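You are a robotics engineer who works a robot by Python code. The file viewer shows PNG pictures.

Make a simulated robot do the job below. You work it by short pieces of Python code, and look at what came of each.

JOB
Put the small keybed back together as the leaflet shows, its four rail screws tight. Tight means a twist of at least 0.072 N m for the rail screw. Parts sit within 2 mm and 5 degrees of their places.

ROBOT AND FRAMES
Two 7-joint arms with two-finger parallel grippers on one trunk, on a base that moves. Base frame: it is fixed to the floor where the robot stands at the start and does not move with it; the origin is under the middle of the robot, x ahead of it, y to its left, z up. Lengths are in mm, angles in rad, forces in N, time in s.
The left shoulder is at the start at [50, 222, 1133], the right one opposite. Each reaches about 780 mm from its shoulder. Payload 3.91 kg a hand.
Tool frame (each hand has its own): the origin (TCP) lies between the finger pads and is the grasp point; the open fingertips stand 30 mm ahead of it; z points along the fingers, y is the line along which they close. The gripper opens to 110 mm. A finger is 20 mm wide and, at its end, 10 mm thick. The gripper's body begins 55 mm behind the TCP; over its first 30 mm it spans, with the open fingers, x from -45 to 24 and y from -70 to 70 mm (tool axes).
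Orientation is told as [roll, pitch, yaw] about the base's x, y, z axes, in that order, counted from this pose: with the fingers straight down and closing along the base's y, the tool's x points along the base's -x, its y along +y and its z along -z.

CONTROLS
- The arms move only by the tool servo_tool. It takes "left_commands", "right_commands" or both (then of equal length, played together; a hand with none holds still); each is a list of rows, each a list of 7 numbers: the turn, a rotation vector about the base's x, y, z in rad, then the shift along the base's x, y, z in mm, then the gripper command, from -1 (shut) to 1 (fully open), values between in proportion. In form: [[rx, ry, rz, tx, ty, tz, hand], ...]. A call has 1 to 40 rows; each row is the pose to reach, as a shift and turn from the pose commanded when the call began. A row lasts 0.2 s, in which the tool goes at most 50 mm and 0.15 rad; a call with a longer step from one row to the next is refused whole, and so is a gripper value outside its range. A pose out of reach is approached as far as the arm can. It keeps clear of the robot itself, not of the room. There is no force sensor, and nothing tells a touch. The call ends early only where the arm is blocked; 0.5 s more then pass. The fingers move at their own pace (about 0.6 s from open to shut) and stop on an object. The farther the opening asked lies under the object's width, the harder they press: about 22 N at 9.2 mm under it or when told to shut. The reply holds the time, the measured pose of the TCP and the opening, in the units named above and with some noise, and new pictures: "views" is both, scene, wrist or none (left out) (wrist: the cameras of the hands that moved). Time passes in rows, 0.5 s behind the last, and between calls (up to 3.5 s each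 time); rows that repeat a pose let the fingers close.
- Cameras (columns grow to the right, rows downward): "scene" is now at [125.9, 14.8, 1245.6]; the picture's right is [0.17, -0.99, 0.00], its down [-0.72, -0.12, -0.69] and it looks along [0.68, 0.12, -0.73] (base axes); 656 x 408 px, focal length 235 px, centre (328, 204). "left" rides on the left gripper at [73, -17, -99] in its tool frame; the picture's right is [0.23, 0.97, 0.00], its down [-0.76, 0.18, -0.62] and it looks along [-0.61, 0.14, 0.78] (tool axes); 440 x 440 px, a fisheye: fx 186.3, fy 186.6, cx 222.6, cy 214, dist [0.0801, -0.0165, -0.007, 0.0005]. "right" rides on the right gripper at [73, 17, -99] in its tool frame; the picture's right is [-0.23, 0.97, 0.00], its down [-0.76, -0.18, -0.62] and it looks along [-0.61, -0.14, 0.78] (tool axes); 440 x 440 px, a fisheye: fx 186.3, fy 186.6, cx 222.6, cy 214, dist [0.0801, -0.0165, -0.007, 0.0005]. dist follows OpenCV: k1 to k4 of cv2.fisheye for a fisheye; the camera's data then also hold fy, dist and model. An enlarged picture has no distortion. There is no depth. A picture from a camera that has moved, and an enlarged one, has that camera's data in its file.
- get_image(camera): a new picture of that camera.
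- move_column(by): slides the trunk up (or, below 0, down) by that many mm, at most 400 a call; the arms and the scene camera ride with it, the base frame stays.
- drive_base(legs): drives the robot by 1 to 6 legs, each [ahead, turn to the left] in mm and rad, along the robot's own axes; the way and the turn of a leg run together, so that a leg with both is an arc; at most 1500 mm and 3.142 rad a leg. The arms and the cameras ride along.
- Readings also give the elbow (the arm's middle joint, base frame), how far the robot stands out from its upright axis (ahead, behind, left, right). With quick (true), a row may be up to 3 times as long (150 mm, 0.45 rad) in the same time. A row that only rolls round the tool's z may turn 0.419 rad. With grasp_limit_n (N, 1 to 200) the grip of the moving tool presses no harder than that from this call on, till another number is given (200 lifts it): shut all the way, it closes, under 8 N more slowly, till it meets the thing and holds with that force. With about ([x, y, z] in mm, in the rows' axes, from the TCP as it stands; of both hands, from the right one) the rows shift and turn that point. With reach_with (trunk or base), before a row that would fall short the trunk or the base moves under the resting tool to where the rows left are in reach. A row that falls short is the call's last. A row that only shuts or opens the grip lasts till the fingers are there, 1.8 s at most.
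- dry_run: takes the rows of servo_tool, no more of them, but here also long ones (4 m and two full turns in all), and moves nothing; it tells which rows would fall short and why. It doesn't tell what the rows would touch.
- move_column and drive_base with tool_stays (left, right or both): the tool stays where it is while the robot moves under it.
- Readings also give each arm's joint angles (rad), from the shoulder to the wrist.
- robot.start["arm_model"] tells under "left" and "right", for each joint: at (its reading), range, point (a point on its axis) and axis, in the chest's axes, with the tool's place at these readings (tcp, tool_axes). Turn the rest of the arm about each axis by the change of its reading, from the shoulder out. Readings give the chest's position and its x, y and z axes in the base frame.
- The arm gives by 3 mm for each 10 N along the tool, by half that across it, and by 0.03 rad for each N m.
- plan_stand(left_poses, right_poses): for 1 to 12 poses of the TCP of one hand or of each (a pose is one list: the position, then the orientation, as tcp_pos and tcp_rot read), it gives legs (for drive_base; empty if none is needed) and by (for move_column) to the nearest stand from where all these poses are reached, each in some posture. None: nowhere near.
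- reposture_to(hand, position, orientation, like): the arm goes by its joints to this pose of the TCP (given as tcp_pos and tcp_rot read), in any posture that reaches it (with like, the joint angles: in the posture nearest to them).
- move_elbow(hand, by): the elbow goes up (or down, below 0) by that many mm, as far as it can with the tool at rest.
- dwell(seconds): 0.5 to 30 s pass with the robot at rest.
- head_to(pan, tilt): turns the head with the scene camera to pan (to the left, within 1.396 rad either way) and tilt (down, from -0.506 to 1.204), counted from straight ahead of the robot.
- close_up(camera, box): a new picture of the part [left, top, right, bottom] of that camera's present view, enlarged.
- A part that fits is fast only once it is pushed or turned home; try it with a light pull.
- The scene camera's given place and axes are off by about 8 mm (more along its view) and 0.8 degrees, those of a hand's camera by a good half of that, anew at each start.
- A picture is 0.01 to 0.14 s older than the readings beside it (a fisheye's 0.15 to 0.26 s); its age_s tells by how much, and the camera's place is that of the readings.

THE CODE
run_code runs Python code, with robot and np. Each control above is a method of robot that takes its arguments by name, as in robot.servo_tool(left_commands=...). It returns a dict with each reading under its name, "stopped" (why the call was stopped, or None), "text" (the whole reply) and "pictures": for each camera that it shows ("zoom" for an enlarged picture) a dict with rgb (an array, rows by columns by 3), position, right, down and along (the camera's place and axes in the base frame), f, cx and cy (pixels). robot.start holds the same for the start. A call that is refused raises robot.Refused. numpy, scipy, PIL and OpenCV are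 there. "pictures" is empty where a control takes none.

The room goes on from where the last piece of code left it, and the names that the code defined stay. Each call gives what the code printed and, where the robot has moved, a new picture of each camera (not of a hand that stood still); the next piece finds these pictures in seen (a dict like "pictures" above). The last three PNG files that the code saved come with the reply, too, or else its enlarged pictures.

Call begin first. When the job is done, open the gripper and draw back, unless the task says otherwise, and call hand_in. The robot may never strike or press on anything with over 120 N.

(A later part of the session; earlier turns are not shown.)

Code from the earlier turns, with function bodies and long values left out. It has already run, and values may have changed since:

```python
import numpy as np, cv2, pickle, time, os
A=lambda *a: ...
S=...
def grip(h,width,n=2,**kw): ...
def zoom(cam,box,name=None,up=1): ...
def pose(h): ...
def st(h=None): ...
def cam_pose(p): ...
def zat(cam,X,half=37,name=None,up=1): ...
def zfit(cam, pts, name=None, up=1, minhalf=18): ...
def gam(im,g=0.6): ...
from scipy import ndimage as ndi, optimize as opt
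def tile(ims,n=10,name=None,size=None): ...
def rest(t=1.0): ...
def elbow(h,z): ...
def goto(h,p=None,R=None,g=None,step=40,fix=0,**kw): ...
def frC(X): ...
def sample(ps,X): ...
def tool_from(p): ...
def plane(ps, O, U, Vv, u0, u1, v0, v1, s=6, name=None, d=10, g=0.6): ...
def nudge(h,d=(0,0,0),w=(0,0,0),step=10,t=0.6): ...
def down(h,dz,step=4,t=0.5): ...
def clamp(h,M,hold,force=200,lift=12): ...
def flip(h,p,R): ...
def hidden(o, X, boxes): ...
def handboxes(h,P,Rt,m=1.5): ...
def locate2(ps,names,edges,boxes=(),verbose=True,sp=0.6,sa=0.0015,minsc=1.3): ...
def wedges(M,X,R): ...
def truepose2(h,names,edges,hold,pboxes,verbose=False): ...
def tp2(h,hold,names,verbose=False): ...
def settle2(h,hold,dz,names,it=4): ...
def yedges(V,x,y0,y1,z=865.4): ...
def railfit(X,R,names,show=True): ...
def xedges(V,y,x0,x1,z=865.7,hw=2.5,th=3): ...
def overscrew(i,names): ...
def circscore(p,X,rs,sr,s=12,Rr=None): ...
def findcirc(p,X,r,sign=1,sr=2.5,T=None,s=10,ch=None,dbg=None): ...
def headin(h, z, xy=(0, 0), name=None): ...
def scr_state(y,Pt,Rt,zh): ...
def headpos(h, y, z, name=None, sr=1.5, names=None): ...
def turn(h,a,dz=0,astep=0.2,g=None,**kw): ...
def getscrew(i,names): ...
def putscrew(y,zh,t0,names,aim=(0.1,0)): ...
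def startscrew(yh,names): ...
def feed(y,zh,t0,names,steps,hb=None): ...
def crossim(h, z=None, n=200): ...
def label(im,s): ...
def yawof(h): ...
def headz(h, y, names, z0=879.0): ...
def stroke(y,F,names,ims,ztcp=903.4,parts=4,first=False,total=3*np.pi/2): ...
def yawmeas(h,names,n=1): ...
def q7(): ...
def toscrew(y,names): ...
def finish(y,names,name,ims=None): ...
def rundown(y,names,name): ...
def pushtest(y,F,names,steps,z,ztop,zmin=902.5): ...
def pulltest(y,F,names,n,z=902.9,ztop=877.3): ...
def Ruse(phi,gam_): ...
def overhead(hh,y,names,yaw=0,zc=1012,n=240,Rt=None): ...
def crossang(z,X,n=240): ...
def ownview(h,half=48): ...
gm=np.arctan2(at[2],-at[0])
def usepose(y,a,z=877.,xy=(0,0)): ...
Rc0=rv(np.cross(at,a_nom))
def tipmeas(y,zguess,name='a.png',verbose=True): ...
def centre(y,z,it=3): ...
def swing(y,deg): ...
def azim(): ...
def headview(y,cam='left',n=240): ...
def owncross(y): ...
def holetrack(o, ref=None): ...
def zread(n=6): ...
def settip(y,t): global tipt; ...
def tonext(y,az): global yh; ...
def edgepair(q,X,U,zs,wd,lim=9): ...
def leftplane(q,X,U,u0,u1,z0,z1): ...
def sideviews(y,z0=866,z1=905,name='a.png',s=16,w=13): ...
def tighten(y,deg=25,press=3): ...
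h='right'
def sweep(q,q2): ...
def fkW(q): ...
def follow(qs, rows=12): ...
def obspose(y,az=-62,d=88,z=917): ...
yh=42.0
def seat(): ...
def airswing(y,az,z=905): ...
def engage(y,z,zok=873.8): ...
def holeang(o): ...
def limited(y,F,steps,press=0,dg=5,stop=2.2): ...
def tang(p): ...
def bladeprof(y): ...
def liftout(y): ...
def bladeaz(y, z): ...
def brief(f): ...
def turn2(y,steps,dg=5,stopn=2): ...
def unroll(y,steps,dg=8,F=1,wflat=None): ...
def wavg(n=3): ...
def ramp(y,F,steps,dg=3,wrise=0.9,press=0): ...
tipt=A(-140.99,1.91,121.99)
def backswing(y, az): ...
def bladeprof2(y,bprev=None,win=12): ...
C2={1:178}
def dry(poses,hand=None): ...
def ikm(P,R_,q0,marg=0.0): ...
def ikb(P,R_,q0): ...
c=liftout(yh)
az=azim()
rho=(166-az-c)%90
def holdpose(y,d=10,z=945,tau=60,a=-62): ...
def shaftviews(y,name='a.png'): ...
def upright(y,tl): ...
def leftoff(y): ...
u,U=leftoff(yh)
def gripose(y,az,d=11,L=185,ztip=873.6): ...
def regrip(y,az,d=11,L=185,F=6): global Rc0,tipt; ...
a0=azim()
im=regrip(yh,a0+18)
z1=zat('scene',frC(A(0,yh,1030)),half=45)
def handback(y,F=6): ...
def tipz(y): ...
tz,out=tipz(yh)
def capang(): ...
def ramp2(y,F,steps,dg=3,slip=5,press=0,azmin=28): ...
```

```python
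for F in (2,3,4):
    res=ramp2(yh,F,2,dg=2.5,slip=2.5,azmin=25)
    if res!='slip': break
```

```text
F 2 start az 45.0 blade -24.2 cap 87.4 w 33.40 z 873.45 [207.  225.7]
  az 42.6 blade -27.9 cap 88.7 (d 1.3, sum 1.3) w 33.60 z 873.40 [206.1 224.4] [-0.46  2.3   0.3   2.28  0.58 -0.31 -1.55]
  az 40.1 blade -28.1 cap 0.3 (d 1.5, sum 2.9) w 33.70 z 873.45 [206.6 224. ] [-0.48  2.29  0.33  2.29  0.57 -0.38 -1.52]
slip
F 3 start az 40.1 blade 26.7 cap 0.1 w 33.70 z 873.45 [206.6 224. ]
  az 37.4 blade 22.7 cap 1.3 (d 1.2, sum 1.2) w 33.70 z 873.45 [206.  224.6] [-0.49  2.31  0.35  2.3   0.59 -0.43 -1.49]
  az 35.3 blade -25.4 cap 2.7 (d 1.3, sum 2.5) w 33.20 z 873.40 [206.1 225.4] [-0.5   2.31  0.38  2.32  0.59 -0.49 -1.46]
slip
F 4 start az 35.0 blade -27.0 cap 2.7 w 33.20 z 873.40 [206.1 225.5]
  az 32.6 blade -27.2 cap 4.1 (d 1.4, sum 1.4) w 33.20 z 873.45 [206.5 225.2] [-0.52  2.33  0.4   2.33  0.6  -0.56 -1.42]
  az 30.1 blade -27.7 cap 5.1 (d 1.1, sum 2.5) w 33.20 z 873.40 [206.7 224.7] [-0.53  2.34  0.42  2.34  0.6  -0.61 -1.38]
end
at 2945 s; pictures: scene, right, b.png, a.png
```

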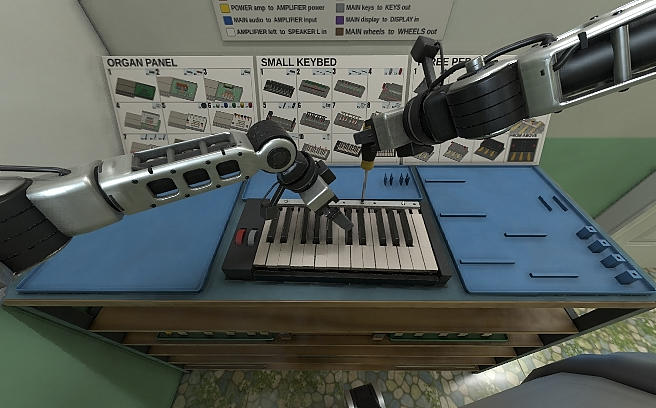

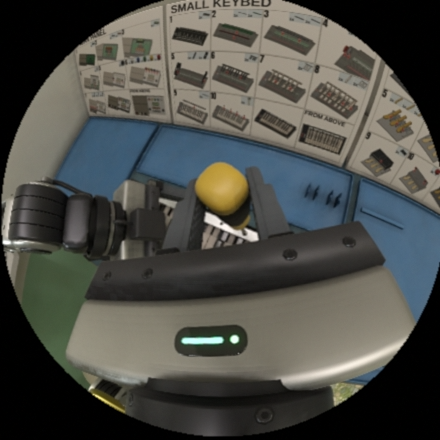

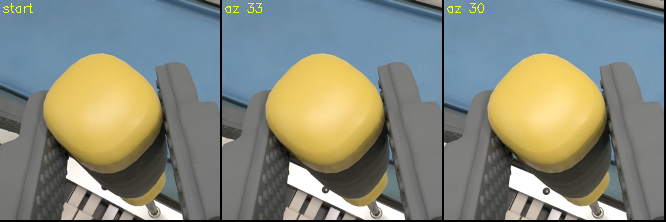

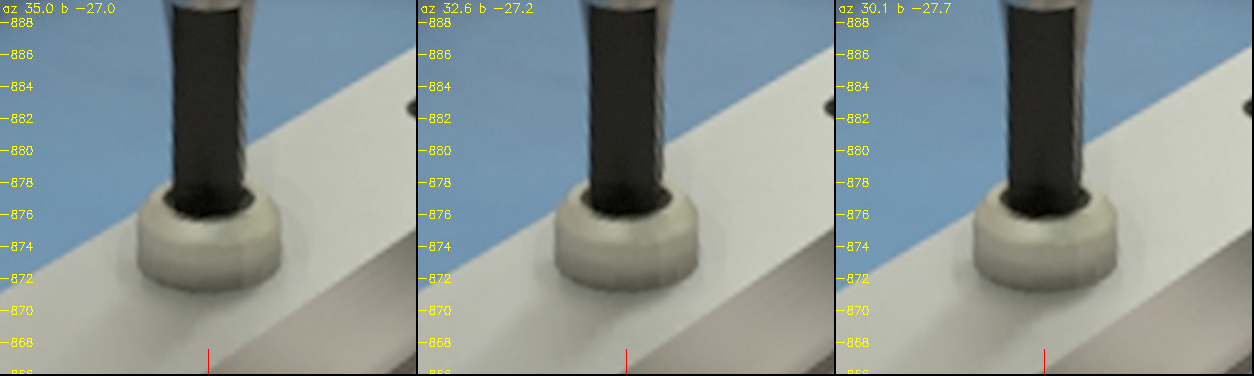

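```python
def lefthold(y):
    P,R_=holdpose(y,88,945,30); goto('left',P,R_,step=10)
    P,R_=holdpose(y,88); goto('left',P,R_,step=10,astep=0.08); rest(0.8)
    tl=shaftviews2(y,'b.png')
    if np.linalg.norm(tl)>0.008:
        assert np.linalg.norm(tl)<0.07
        upright(y,tl); tl=shaftviews2(y,'b.png')
    grip('left',40,3)
    P,R_=holdpose(y,8); goto('left',P,R_,step=8); rest(0.8); st('left')
    u,U=leftoff(y); return u,U
def robfit(zs,us):
    zs=np.array(zs,float); us=np.array(us); best=None
    for i in range(len(zs)):
        for j in range(i+1,len(zs)):
            k=np.polyfit(zs[[i,j]],us[[i,j]],1); m=np.abs(np.polyval(k,zs)-us)<0.3
            if best is None or m.sum()>best.sum(): best=m
    return np.polyfit(zs[best],us[best],1),best.sum()
def shaftviews2(y,name='a.png'):
    X=frC(A(0,y,0)); out=[]; res=[]
    for cam in ('scene','left'):
        q=zfit(cam,[X+A(a,b,c) for a in(-14,14) for b in(-14,14) for c in(866,1000)],minhalf=18)
        d=X+A(0,0,930)-cam_pose(q)[0]; U=A(d[1],-d[0],0); U/=np.linalg.norm(U)
        zs=[897,908,919,930,941,952,963]; us=[edgepair(q,X,U,np.linspace(z-4,z+4,17),6.1,lim=11) for z in zs]
        k,n=robfit(zs,us); assert n>=4; res.append((U,k)); print(cam,np.round(us,2),'slope %.4f'%k[0])
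        out.append(plane([q],X,U,A(0,0,1),-20,20,866,1000,5,None,10,0.7))
    tile(out,2,name)
    tilt=np.linalg.solve(np.array([r[0][:2] for r in res]),[r[1][0] for r in res]); print('tilt',tilt.round(4),'deg %.2f'%np.degrees(np.linalg.norm(tilt)))
    return tilt
def leftoff(y):
    X=frC(A(0,y,0)); q=zfit('left',[X+A(a,b,c) for a in(-12,12) for b in(-12,12) for c in(900,950)],minhalf=18)
    Pt,Rt=tool_from(q); U=Rt[:,1]*A(1,1,0); U/=np.linalg.norm(U)
    X0=X-U*((X+A(0,0,Pt[2])-Pt)@Rt[:,1])
    zs=[900,907,914,921,928,935,942]; us=[edgepair(q,X0,U,np.linspace(z-3,z+3,17),6.1,lim=7) for z in zs]
    im=plane([q],X0,U,A(0,0,1),-25,25,886,960,6,None,10,0.7); cv2.line(im,(150,0),(150,im.shape[0]),(255,0,0),1); tile([im],1,'a.png')
    k,n=robfit(zs,us); print('shaft off mid-plane',np.round(us,2),n); return np.polyval(k,940),U
print(azim()); u,U=lefthold(yh); print(u,azim())
dry([gripose(yh,a,56) for a in (30,40,70,95)]+[gripose(yh,95,11)]);
```

```text
30.137189410343257
scene [ 0.25  0.2   0.13  0.05  0.03 -0.05 -0.1 ] slope -0.0054
Traceback (most recent call last):
  File "code285", line 36, in <module>
    print(azim()); u,U=lefthold(yh); print(u,azim())
                       ~~~~~~~~^^^^
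  File "code285", line 4, in lefthold
    tl=shaftviews2(y,'b.png')
  File "code285", line 24, in shaftviews2
    k,n=robfit(zs,us); assert n>=4; res.append((U,k)); print(cam,np.round(us,2),'slope %.4f'%k[0])
                              ^^^^
AssertionError
at 2948 s; pictures: scene, left, 12597_zoom.png, 12599_zoom.png
```

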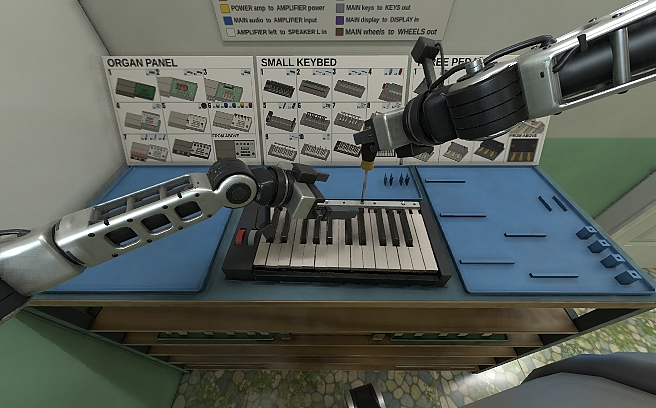

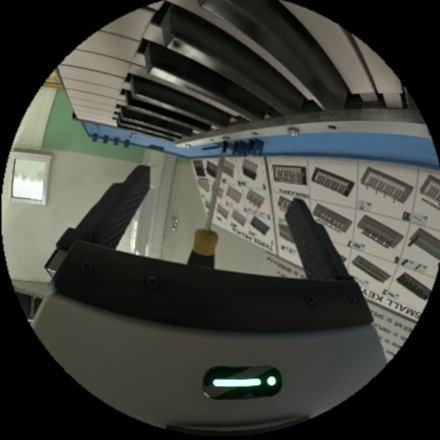

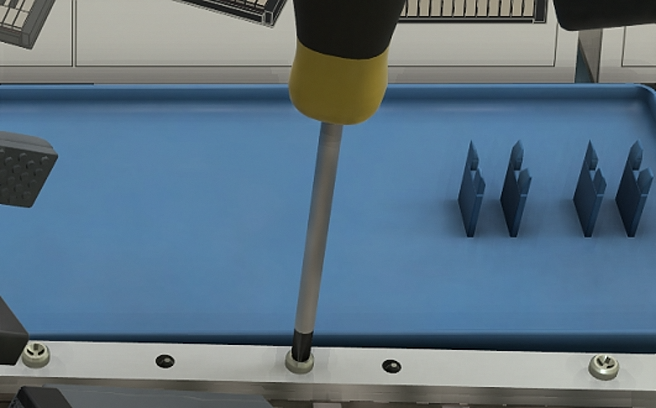

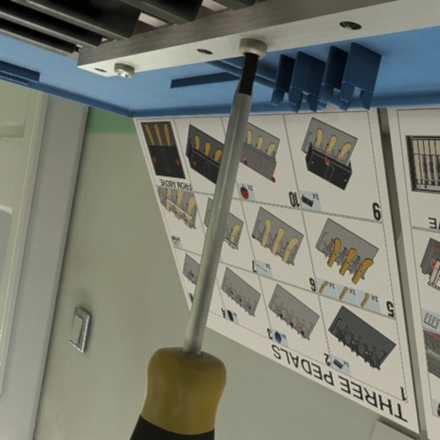

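```python
def shaftviews2(y,name='a.png'):
    X=frC(A(0,y,0)); out=[]; res=[]
    for cam in ('scene','left'):
        q=zfit(cam,[X+A(a,b,c) for a in(-18,18) for b in(-18,18) for c in(866,1000)],minhalf=18)
        d=X+A(0,0,930)-cam_pose(q)[0]; U=A(d[1],-d[0],0); U/=np.linalg.norm(U)
        if cam=='scene':
            zs=[897,908,919,930,941,952,963]; us=[edgepair(q,X,U,np.linspace(z-4,z+4,17),6.1,lim=11) for z in zs]
            k,n=robfit(zs,us); assert n>=4
        else:
            u=np.arange(-24,24,0.05); im=sample(q,X+u[None,:,None]*U+np.linspace(983,989,13)[:,None,None]*A(0,0,1)).astype(float)
            yel=((im[...,0]-im[...,2])>0.35*im[...,0]).mean(0)>0.5; uu=u[yel]; uc=(np.percentile(uu,1)+np.percentile(uu,99))/2
            ub=edgepair(q,X,U,np.linspace(891,896,17),6.1,lim=7); us=[ub,uc]; k=np.polyfit([893.5,986],us,1)
        res.append((U,k)); print(cam,np.round(us,2),'slope %.4f'%k[0])
        out.append(plane([q],X,U,A(0,0,1),-20,20,866,1000,5,None,10,0.7))
    tile(out,2,name)
    tilt=np.linalg.solve(np.array([r[0][:2] for r in res]),[r[1][0] for r in res]); print('tilt',tilt.round(4),'deg %.2f'%np.degrees(np.linalg.norm(tilt)))
    return tilt
tl=shaftviews2(yh,'b.png')
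```

```text
scene [ 0.2   0.18  0.08  0.05 -0.02 -0.07 -0.12] slope -0.0051
left [0.42 0.53] slope 0.0011
tilt [-0.005  0.006] deg 0.47
at 2948 s; pictures: b.png
```

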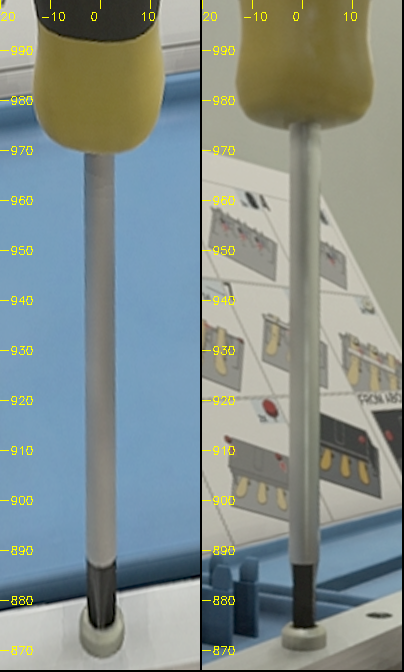

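```python
r=dry([holdpose(yh,40),holdpose(yh,8)],'left'); assert 'every row' in r['text']
grip('left',40,3)
P,R_=holdpose(yh,8,942); goto('left',P,R_,step=8); rest(0.8); st('left')
u,U=leftoff(yh); print(u)
dry([gripose(yh,a,56) for a in (30,40,70,95)]+[gripose(yh,95,11)]);
```

```text
every row is in reach
left [500.5 -60.6 941.8] [-0.011 -1.046 -1.071] w 40.0 q [ 1.18  0.15 -1.43  1.44  1.29 -0.55 -0.13] elb [ 256.  320. 1038.]
shaft off mid-plane [-0.13 -0.2   2.77 -3.33 -0.2  -0.23 -0.23] 5
-0.22830490405118486
every row is in reach
at 2955 s; pictures: scene, left, a.png
```

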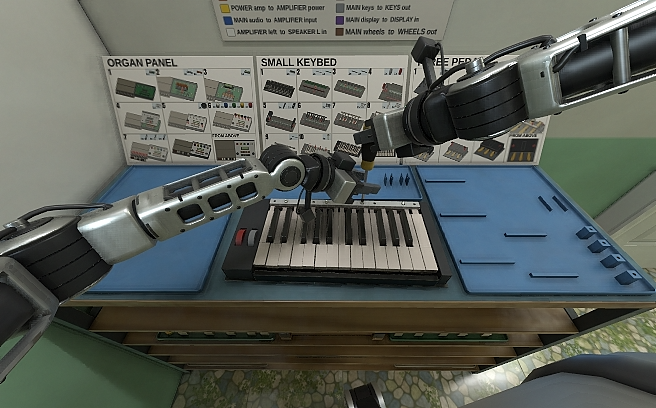

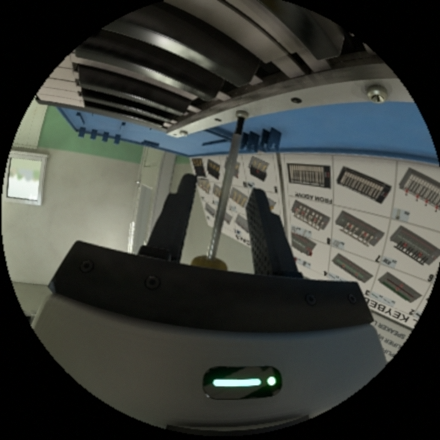

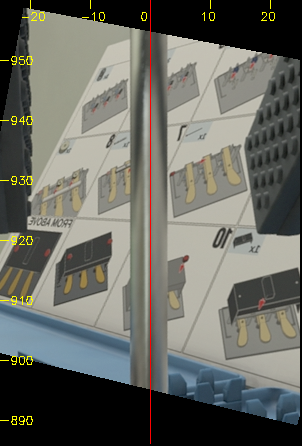

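```python
def leftclose():
    grip('left',12,3); grip('left',0,6,grasp_limit_n=12); rest(1.0); print('left w',S['left_width']); assert 4.5<S['left_width']<6.5
leftclose()
grip(h,52,4); a0=azim()
P,R_=gripose(yh,a0,56); goto(h,P,R_,step=6,astep=0.04); st(h)
P,R_=gripose(yh,36,56); goto(h,P,R_,step=6,astep=0.06); elbow(h,1375); st(h)
P,R_=gripose(yh,72,60); goto(h,P,R_,step=10,astep=0.07); rest(0.5); st(h)
assert abs(azim()-72)<2 and abs(S[h+'_joint angles'][4])<1.0
P,R_=gripose(yh,86,56); goto(h,P,R_,step=8,astep=0.07); rest(0.5); st(h)
for a in (80,86,92,98):
    print(a,end=' '); dry([gripose(yh,86,11,ztip=905),gripose(42,86,11,ztip=905),gripose(137.85,a,11,ztip=905),gripose(137.85,a,11),gripose(137.85,65,11),gripose(137.85,48,11)])
```

```text
left w 5.8
right [ 455.4  -97.8 1058. ] [-0.001  0.943 -2.619] w 51.9 q [-0.38  2.22  0.31  2.5   0.62 -0.66 -1.45] elb [ 244. -408. 1314.]
right [ 461.4 -101.8 1058.8] [ 0.007  0.947 -2.509] w 51.9 q [-0.26  2.45  0.07  2.46  0.17 -0.39 -0.99] elb [ 227. -365. 1370.]
right [ 486.5 -127.  1057.5] [-0.003  0.94  -1.885] w 51.9 q [-0.34  2.1   0.11  2.03 -0.16  0.48 -1.32] elb [ 233. -436. 1290.]
right [ 500.1 -124.  1058.8] [-0.005  0.954 -1.644] w 51.9 q [-0.59  2.1   0.34  1.8  -0.13  0.78 -1.5 ] elb [ 264. -428. 1272.]
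80 right hand would fall short: row 6 (row 6: the arm would meet the other arm; short by 4.0 mm and 0.349 rad; the last pose is in reach with the trunk moved by -50.0 mm; with reach_with the robot looks for a place from which the rows are in reach)
86 right hand would fall short: row 6 (row 6: the arm would meet the other arm; short by 4.0 mm and 0.349 rad; the last pose is in reach with the trunk moved by -50.0 mm; with reach_with the robot looks for a place from which the rows are in reach)
92 right hand would fall short: row 6 (row 6: the arm would meet the other arm; short by 4.0 mm and 0.349 rad; the last pose is in reach with the trunk moved by -50.0 mm; with reach_with the robot looks for a place from which the rows are in reach)
98 right hand would fall short: row 4, 6 (row 4: joint 1, 2 at its end (1 is at the shoulder); short by 32.0 mm and 0.0 rad; the last pose is in reach with the trunk moved by -50.0 mm; with reach_with the robot looks for a place from which the rows are in reach)
at 2969 s; pictures: scene, right, left
```

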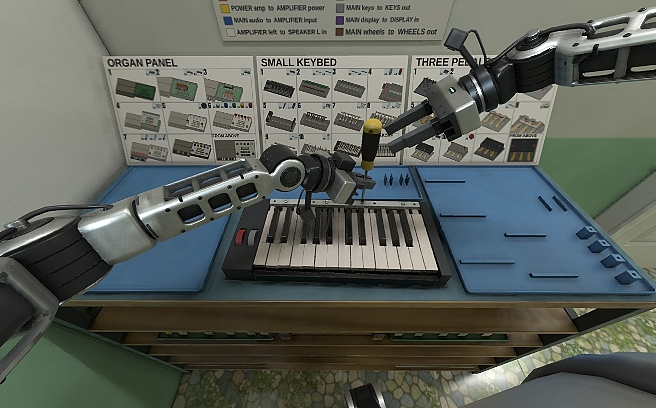

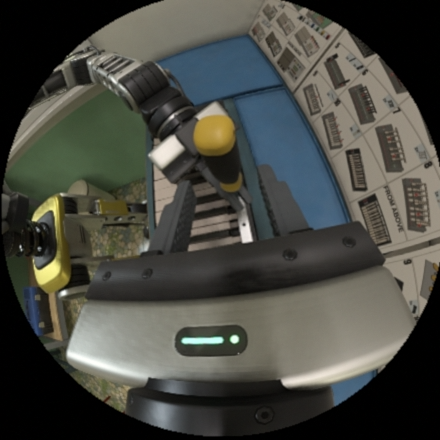

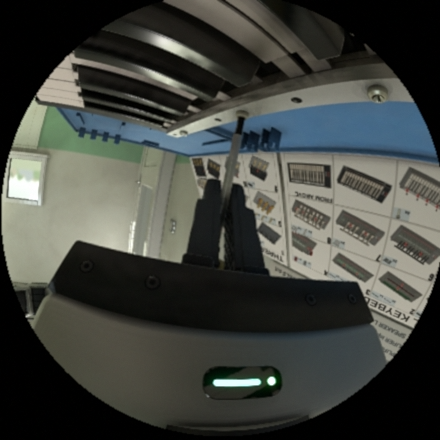

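```python
def approach(y,az,d=11,L=185):
    global Rc0,tipt
    P,R_=gripose(y,az,56,L); goto(h,P,R_,step=8,astep=0.06); rest(0.4); assert abs(azim()-az)<2
    P,R_=gripose(y,az,d,L); goto(h,P,R_,step=6); rest(0.6); goto(h,P,R_,step=4); rest(0.6); st(h); assert np.linalg.norm(pose(h)[0]-P)<2.5
    Rc0=np.eye(3); tipt=R_.T@(frC(A(0,y,873.6))-P)
approach(yh,89); handback(yh,F=8)
c=liftout(yh); az=azim(); rho=(166-az-c)%90; print('rho',rho,'cap',capang()[0],'S0 engage',(166-rho-12)%90)
```

```text
Traceback (most recent call last):
  File "code289", line 6, in <module>
    approach(yh,89); handback(yh,F=8)
    ~~~~~~~~^^^^^^^
  File "code289", line 3, in approach
    P,R_=gripose(y,az,56,L); goto(h,P,R_,step=8,astep=0.06); rest(0.4); assert abs(azim()-az)<2
                                                             ~~~~^^^^^
Refused: 0.4 is not a number from 0.5 to 30
at 2970 s; pictures: scene, right
```

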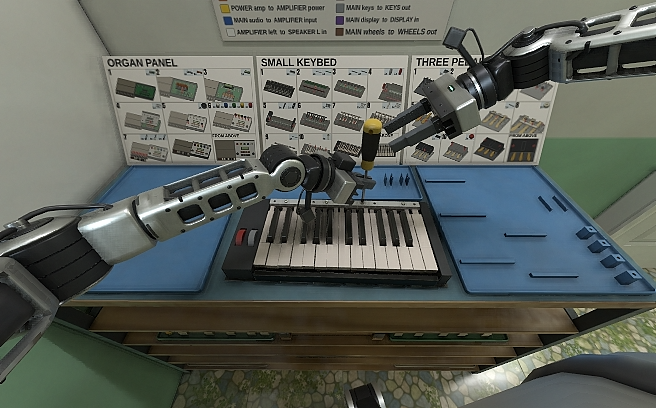

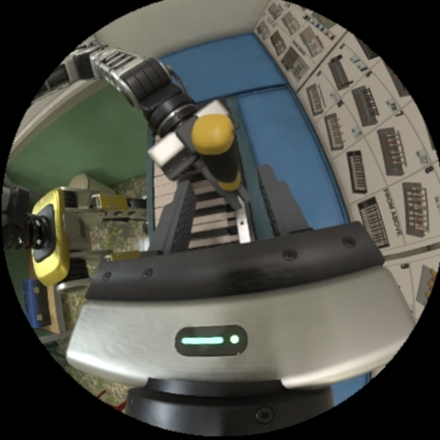

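```python
def approach(y,az,d=11,L=185):
    global Rc0,tipt
    P,R_=gripose(y,az,56,L); goto(h,P,R_,step=8,astep=0.06); rest(0.5); assert abs(azim()-az)<2
    P,R_=gripose(y,az,d,L); goto(h,P,R_,step=6); rest(0.6); goto(h,P,R_,step=4); rest(0.6); st(h); assert np.linalg.norm(pose(h)[0]-P)<2.5
    Rc0=np.eye(3); tipt=R_.T@(frC(A(0,y,873.6))-P)
approach(yh,89); handback(yh,F=8)
c=liftout(yh); az=azim(); rho=(166-az-c)%90; print('rho',rho,'cap',capang()[0],'S0 engage',(166-rho-12)%90)
```

```text
right [ 503.2  -78.5 1058. ] [-0.002  0.943 -1.593] w 51.9 q [-0.72  2.21  0.47  1.78 -0.07  0.74 -1.51] elb [ 292. -396. 1278.]
right w 30.5
cross 8 az 88.8 width 29.7
rho 69.18798599878598 cap 38.91020274552255 S0 engage 84.81201400121402
at 2993 s; pictures: scene, right, left, b.png
```

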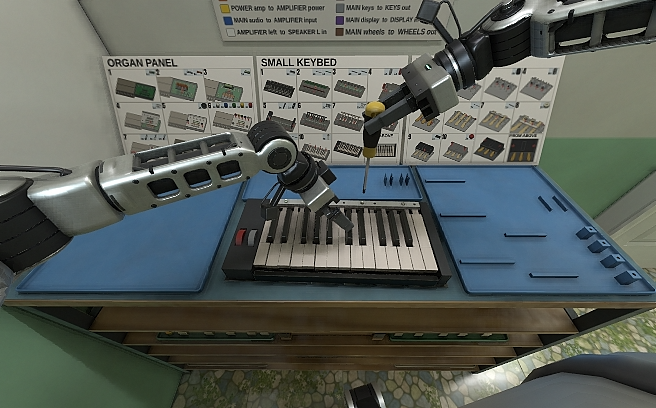

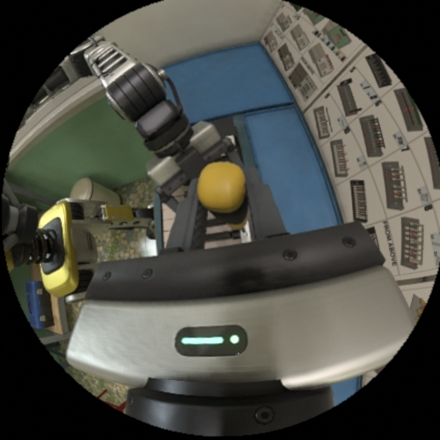

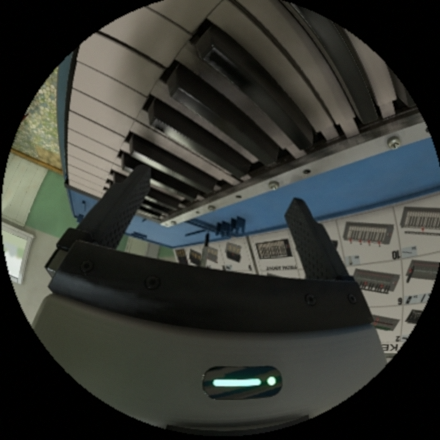

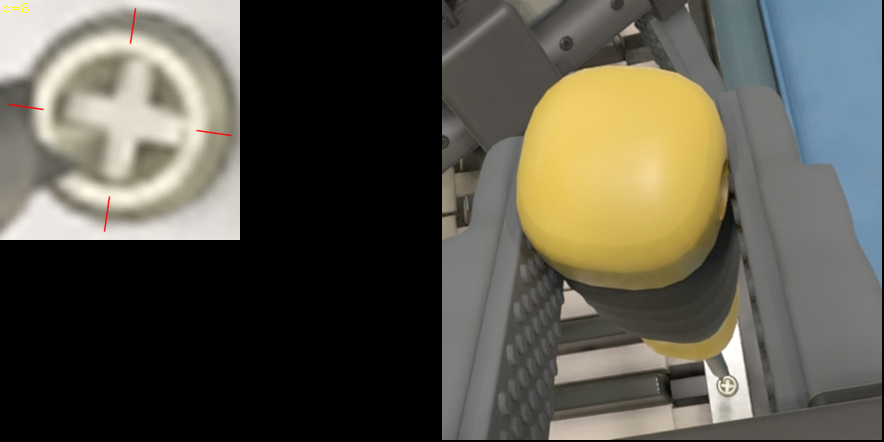

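```python
C2[2]=188
t,out=tipmeas(yh,904)
tonext(137.85,85.5); print(azim()); assert abs(azim()-85.5)<2
t,out=tipmeas(yh,890); assert abs(t[2]-890)<2.5 and np.hypot(t[0],t[1])<6
settip(yh,t)
t=engage(yh,t[2]); print(t); st(h)
```

```text
tip off (W) [ 0.81 -1.06] z 903.79
right [ 510.5  100.6 1073.9] [-0.006  0.944 -1.651] w 29.7 q [-1.05  2.57  0.95  1.66 -0.38  0.45 -0.93] elb [ 361. -291. 1272.]
85.82912528446839
tip off (W) [ 0.36 -0.5 ] z 889.14
tip in tool [-144.03    0.97  116.21]
tip off (W) [ 0.34 -0.53] z 889.12
tip off (W) [ 0.65 -0.22] z 880.25
tip off (W) [-0.25 -0.17] z 880.15
tip off (W) [-0.93 -0.55] z 878.12
tip off (W) [-1.01 -0.41] z 876.14
tip off (W) [-0.46 -0.4 ] z 875.26
tip off (W) [ 0.14 -0.53] z 874.71
tip off (W) [ 0.45 -0.61] z 874.32
tip off (W) [ 0.43 -0.61] z 874.22
tip off (W) [ 0.49 -0.62] z 874.20
[  0.495  -0.621 874.202]
right [ 509.8   99.7 1059. ] [-0.002  0.95  -1.646] w 30.1 q [-1.09  2.56  0.95  1.66 -0.39  0.42 -0.96] elb [ 363. -292. 1262.]
at 3015 s; pictures: scene, right, left, a.png
```

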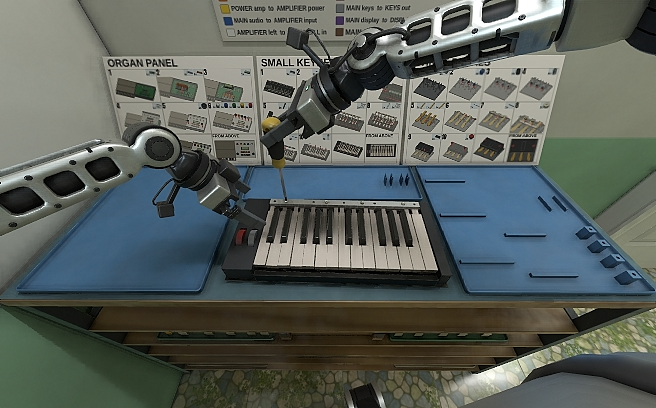

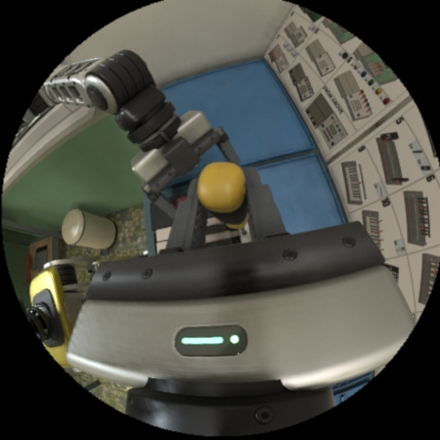

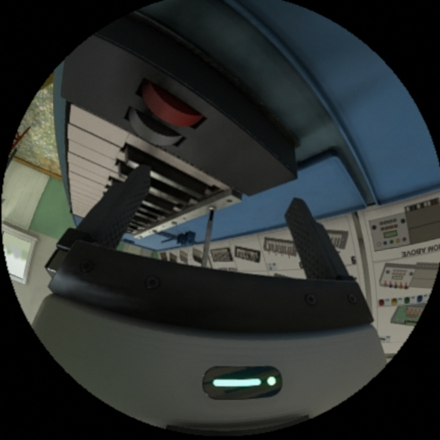

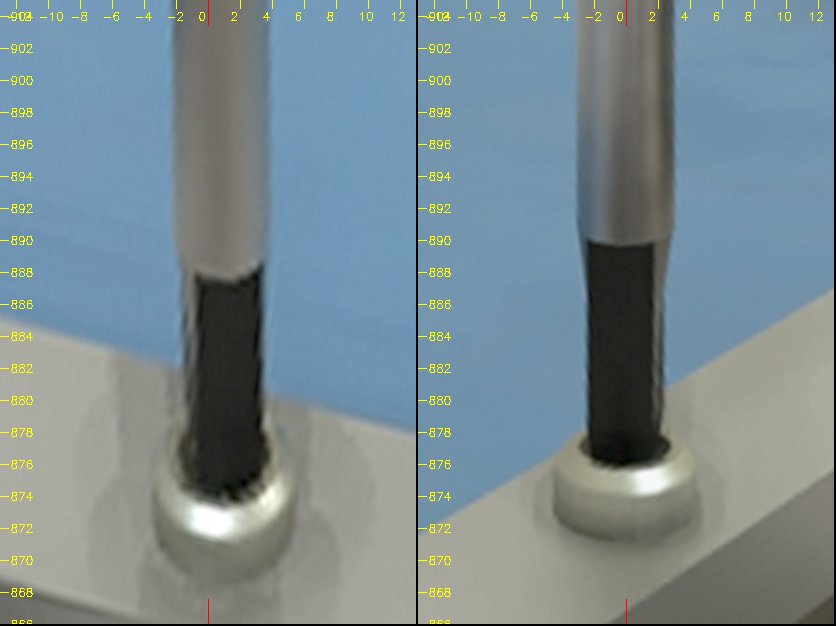

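```python
grip(h,0,4,grasp_limit_n=4); rest(0.8); print(tipz(yh)[0])
swing(yh,-3); print(azim(),tipz(yh)[0])
down(h,1,step=1); tz,out=tipz(yh); print(tz); tile(out,2,'a.png'); st(h)
```

```text
873.5499999999955
88.5118838684214 873.4999999999956
873.4999999999956
right [ 508.9   99.8 1058.2] [-0.001  0.95  -1.597] w 30.1 q [-1.13  2.55  0.99  1.63 -0.39  0.48 -1.01] elb [ 368. -295. 1252.]
at 3019 s; pictures: scene, a.png
```

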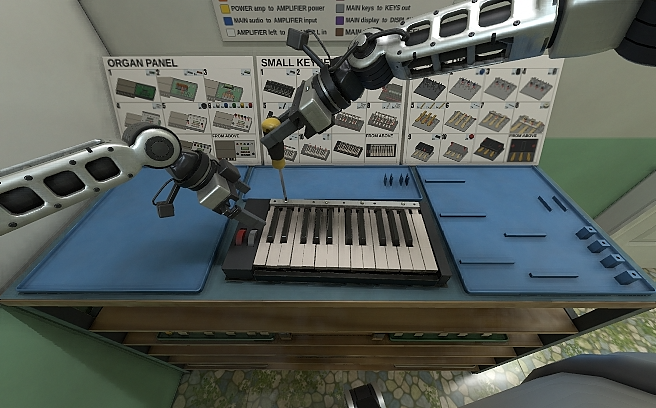

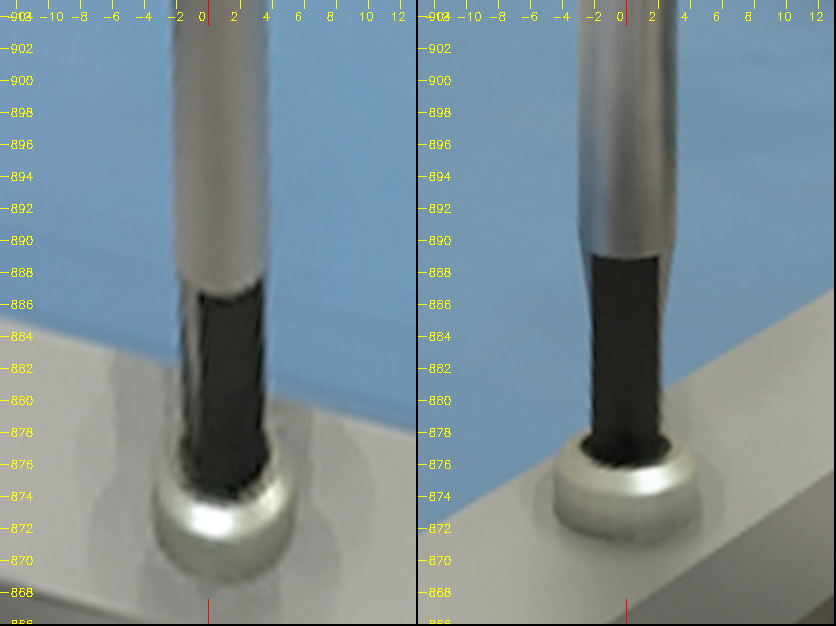

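```python
r=dry([usepose(yh,a,873) for a in (82,76,70,64,58,52,48)])
res=ramp2(yh,5,6,dg=6,slip=5,azmin=50)
```

```text
every row is in reach
F 5 start az 88.6 blade 4.1 cap 42.6 w 30.10 z 873.50 [203.6 217.2]
  az 83.0 blade 16.6 cap 45.9 (d 3.3, sum 3.3) w 29.50 z 873.50 [202.8 215.6] [-1.06  2.56  0.93  1.7  -0.45  0.36 -0.86]
  az 76.7 blade 19.2 cap 46.5 (d 0.7, sum 3.9) w 29.50 z 873.55 [201.8 214.3] [-1.04  2.56  0.91  1.78 -0.72  0.25 -0.51]
  az 70.8 blade 28.6 cap 46.4 (d -0.1, sum 3.8) w 29.40 z 873.50 [202.2 214.7] [-1.03  2.56  0.93  1.83 -1.33  0.23  0.15]
  az 64.6 blade 22.7 cap 47.2 (d 0.8, sum 4.6) w 29.50 z 873.50 [201.3 213.7] [-1.05  2.55  0.97  1.89 -1.84  0.3   0.72]
  az 59.0 blade 16.8 cap 47.9 (d 0.8, sum 5.3) w 29.50 z 873.40 [201.2 213.2] [-1.11  2.54  1.07  1.93 -2.08  0.45  0.99]
slip
at 3030 s; pictures: scene, right, b.png, a.png
```

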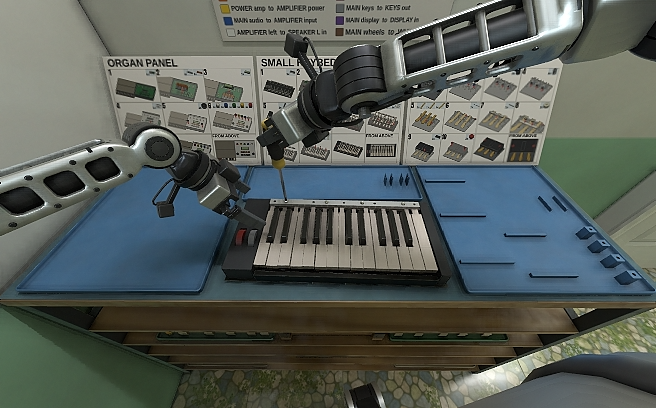

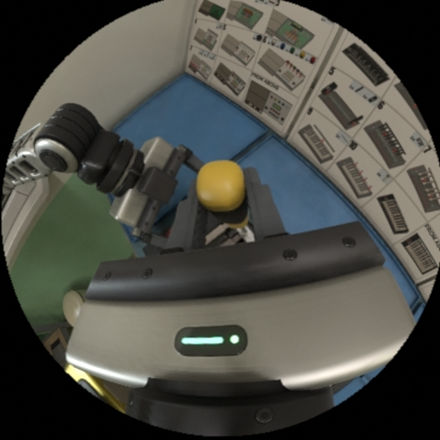

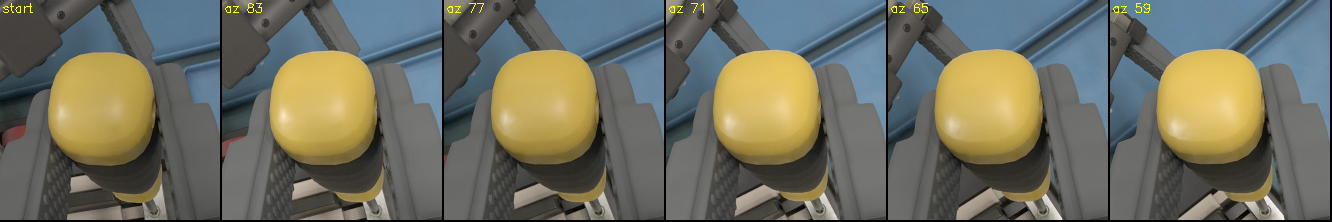

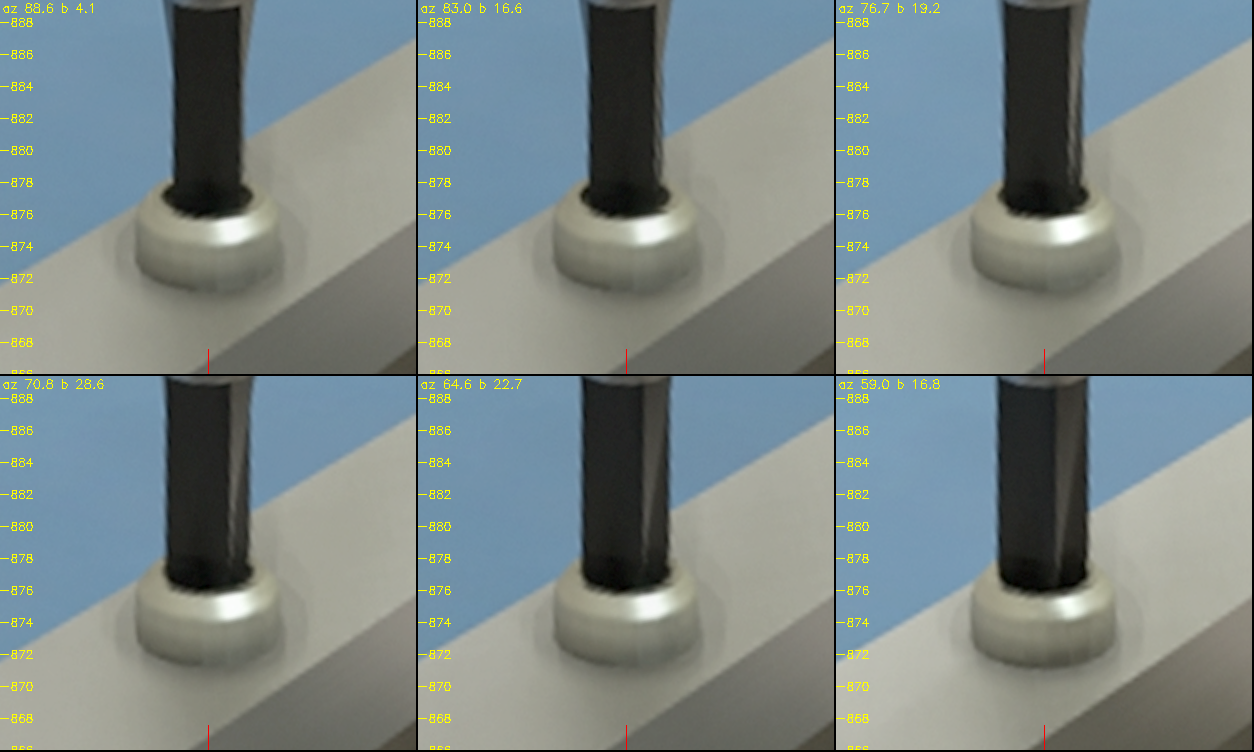

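```python
r=dry([usepose(yh,a,873) for a in (55,52,50,48)])
res=ramp2(yh,5,3,dg=3.5,slip=4,azmin=47)
```

```text
every row is in reach
F 5 start az 58.9 blade 16.6 cap 47.9 w 29.50 z 873.35 [201.3 213.2]
  az 55.3 blade 12.8 cap 48.2 (d 0.3, sum 0.3) w 29.50 z 873.45 [201.3 213.1] [-1.13  2.55  1.1   1.94 -2.15  0.54  1.09]
  az 51.9 blade 9.7 cap 47.8 (d -0.4, sum -0.0) w 29.50 z 873.55 [201.4 212.9] [-1.15  2.55  1.13  1.96 -2.22  0.62  1.19]
  az 49.8 blade 7.2 cap 47.7 (d -0.1, sum -0.2) w 29.50 z 873.55 [201.1 213.5] [-1.16  2.56  1.15  1.98 -2.26  0.67  1.25]
short
at 3036 s; pictures: scene, right, b.png, a.png
```

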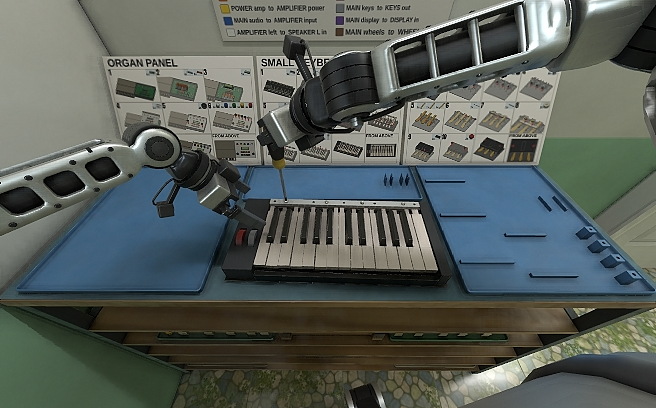

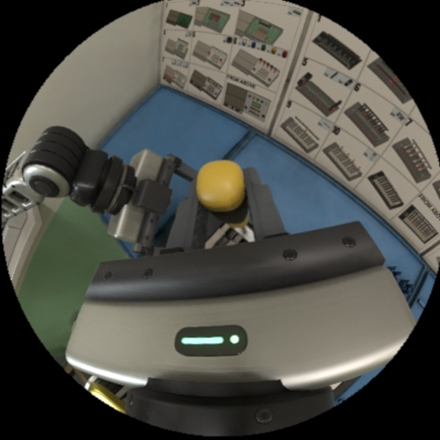

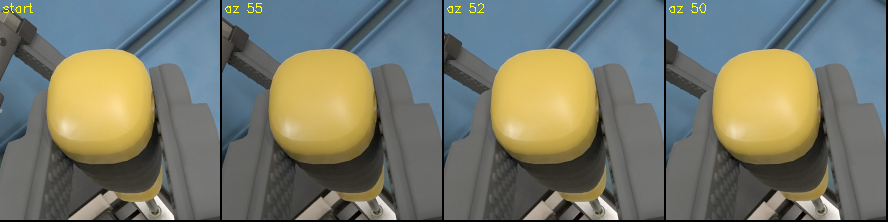

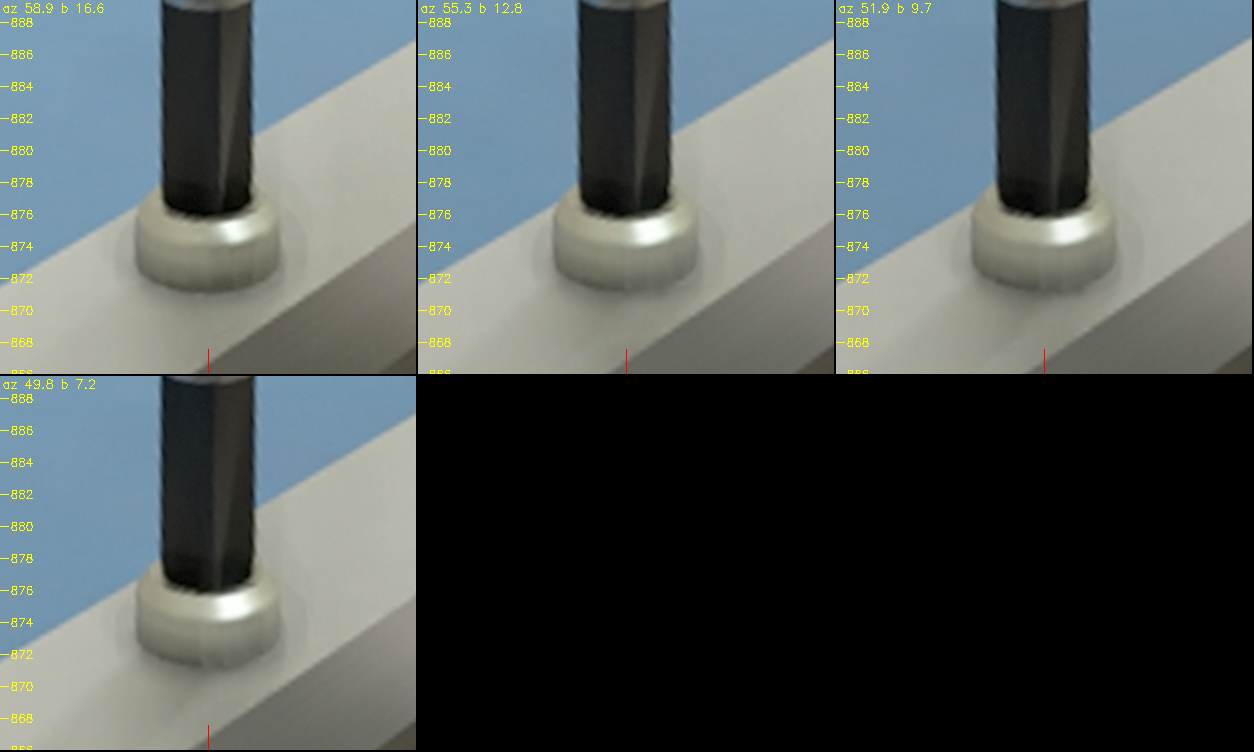

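```python
holdpose.__defaults__=(10,950,60,-62)
P,R_=holdpose(yh,88,950,30); goto('left',P,R_,step=10)
P,R_=holdpose(yh,88); goto('left',P,R_,step=10,astep=0.08); rest(0.8); st('left')
tl=shaftviews2(yh,'b.png')
r=dry([holdpose(yh,40),holdpose(yh,8)],'left')
z1=zat('scene',frC(A(-40,230,900)),half=70); tile([gam(z1['rgb'],0.7)],1,'a.png')
```

```text
left [470.3 187.9 949.9] [-0.012 -1.045 -1.066] w 109.5 q [ 1.05  0.79 -1.2   1.65  1.92 -0.74 -0.85] elb [ 139.  468. 1047.]
scene [0.33 0.3  0.25 0.2  0.18 0.13 0.1 ] slope -0.0036
left [0.92 1.2 ] slope 0.0030
tilt [-0.005  0.002] deg 0.32
every row is in reach
at 3041 s; pictures: scene, left, b.png, a.png
```

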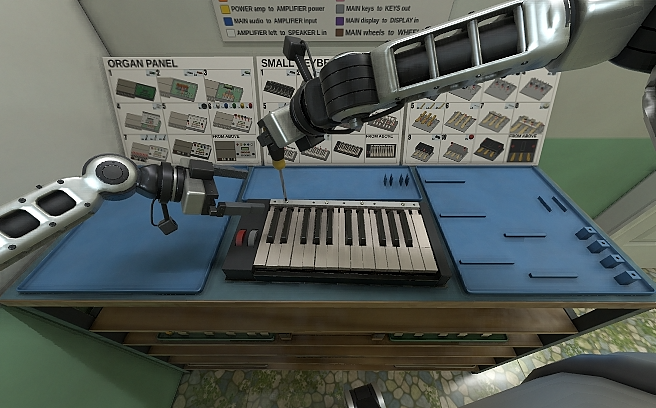

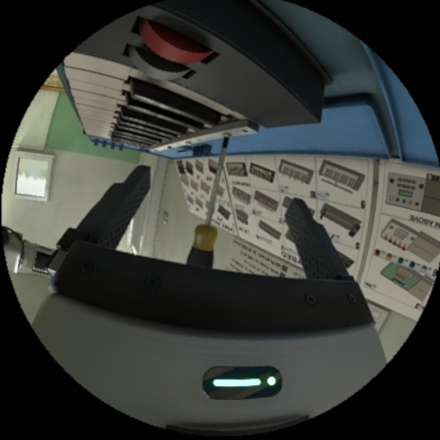

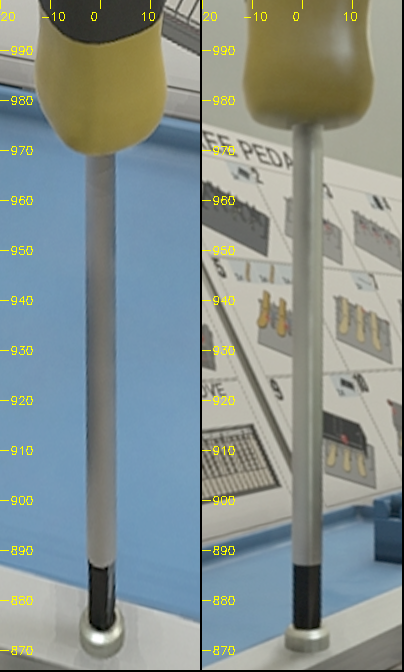

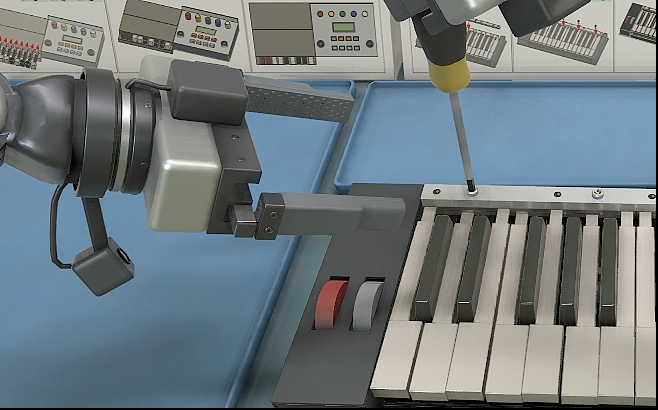

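```python
grip('left',40,3)
P,R_=holdpose(yh,8); goto('left',P,R_,step=8); rest(0.8); st('left')
u,U=leftoff(yh); print(u)
if abs(u)>0.5:
    assert abs(u)<3
    nudge('left',list(U*u),t=0.8); u,U=leftoff(yh); print(u)
assert abs(u)<0.9
leftclose()
r=dry([gripose(yh,50,56),gripose(yh,62,56),gripose(yh,76,56),gripose(yh,90,56),gripose(yh,90,11)])
```

```text
left [507.7 117.4 950.9] [-0.006 -1.045 -1.081] w 39.4 q [ 1.13  0.56 -1.28  1.52  1.81 -0.69 -0.72] elb [ 190.  425. 1050.]
shaft off mid-plane [-0.8  -0.8  -0.9  -0.78  1.12 -0.85 -0.85] 6
-0.8484028393966382
shaft off mid-plane [-0.85 -0.85 -0.95 -0.78  1.12 -0.9  -0.9 ] 6
-0.8891748003549347
left w 5.4
every row is in reach
at 3054 s; pictures: scene, left, a.png
```

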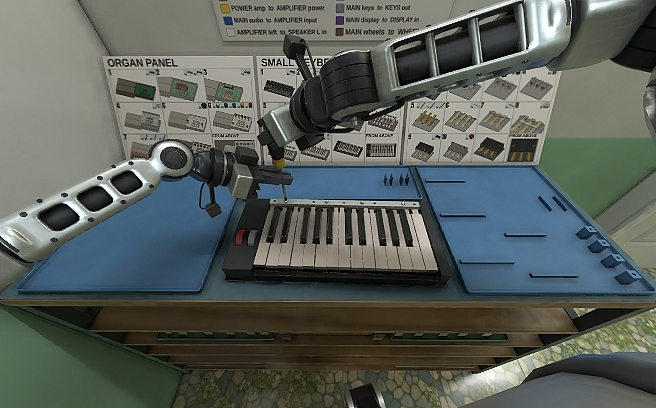

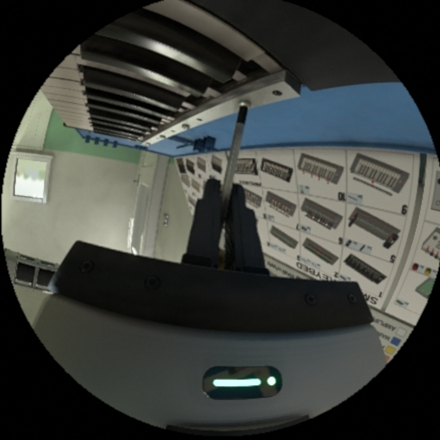

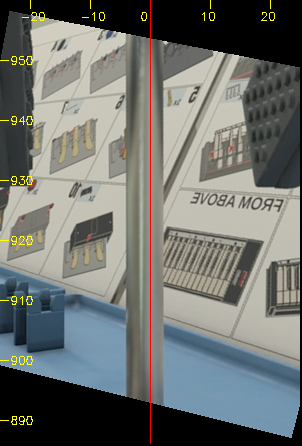

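```python
grip(h,52,4); a0=azim(); print(a0)
P,R_=gripose(yh,a0+1,56); goto(h,P,R_,step=6,astep=0.04); st(h); assert np.linalg.norm(pose(h)[0]-P)<4
for a in (62,76,90):
    P,R_=gripose(yh,a,56); goto(h,P,R_,step=6,astep=0.05); st(h); assert abs(azim()-a)<2.5
approach(yh,90); im=gam(ownview(h)['rgb'],0.8); tile([im],1,'b.png')
```

```text
49.69824535792483
right [ 476.1   68.8 1058.8] [ 0.007  0.952 -2.257] w 52.5 q [-1.06  2.45  1.07  2.14 -2.3   0.66  1.3 ] elb [ 355. -324. 1259.]
right [ 485.8   60.6 1060.2] [ 0.008  0.941 -2.052] w 52.5 q [-0.95  2.43  0.89  2.06 -2.02  0.33  0.91] elb [ 338. -332. 1278.]
right [ 498.1   56.4 1057.9] [-0.006  0.943 -1.821] w 52.5 q [-1.11  2.34  1.06  1.89 -1.09  0.38 -0.27] elb [ 349. -350. 1237.]
right [ 510.    53.8 1057.5] [-0.009  0.942 -1.574] w 52.5 q [-1.18  2.39  1.08  1.67 -0.53  0.61 -0.99] elb [ 362. -334. 1230.]
right [ 510.9   98.7 1058.4] [-0.009  0.941 -1.583] w 52.5 q [-1.16  2.54  1.04  1.61 -0.46  0.53 -0.97] elb [ 369. -295. 1246.]
at 3066 s; pictures: scene, right, b.png
```

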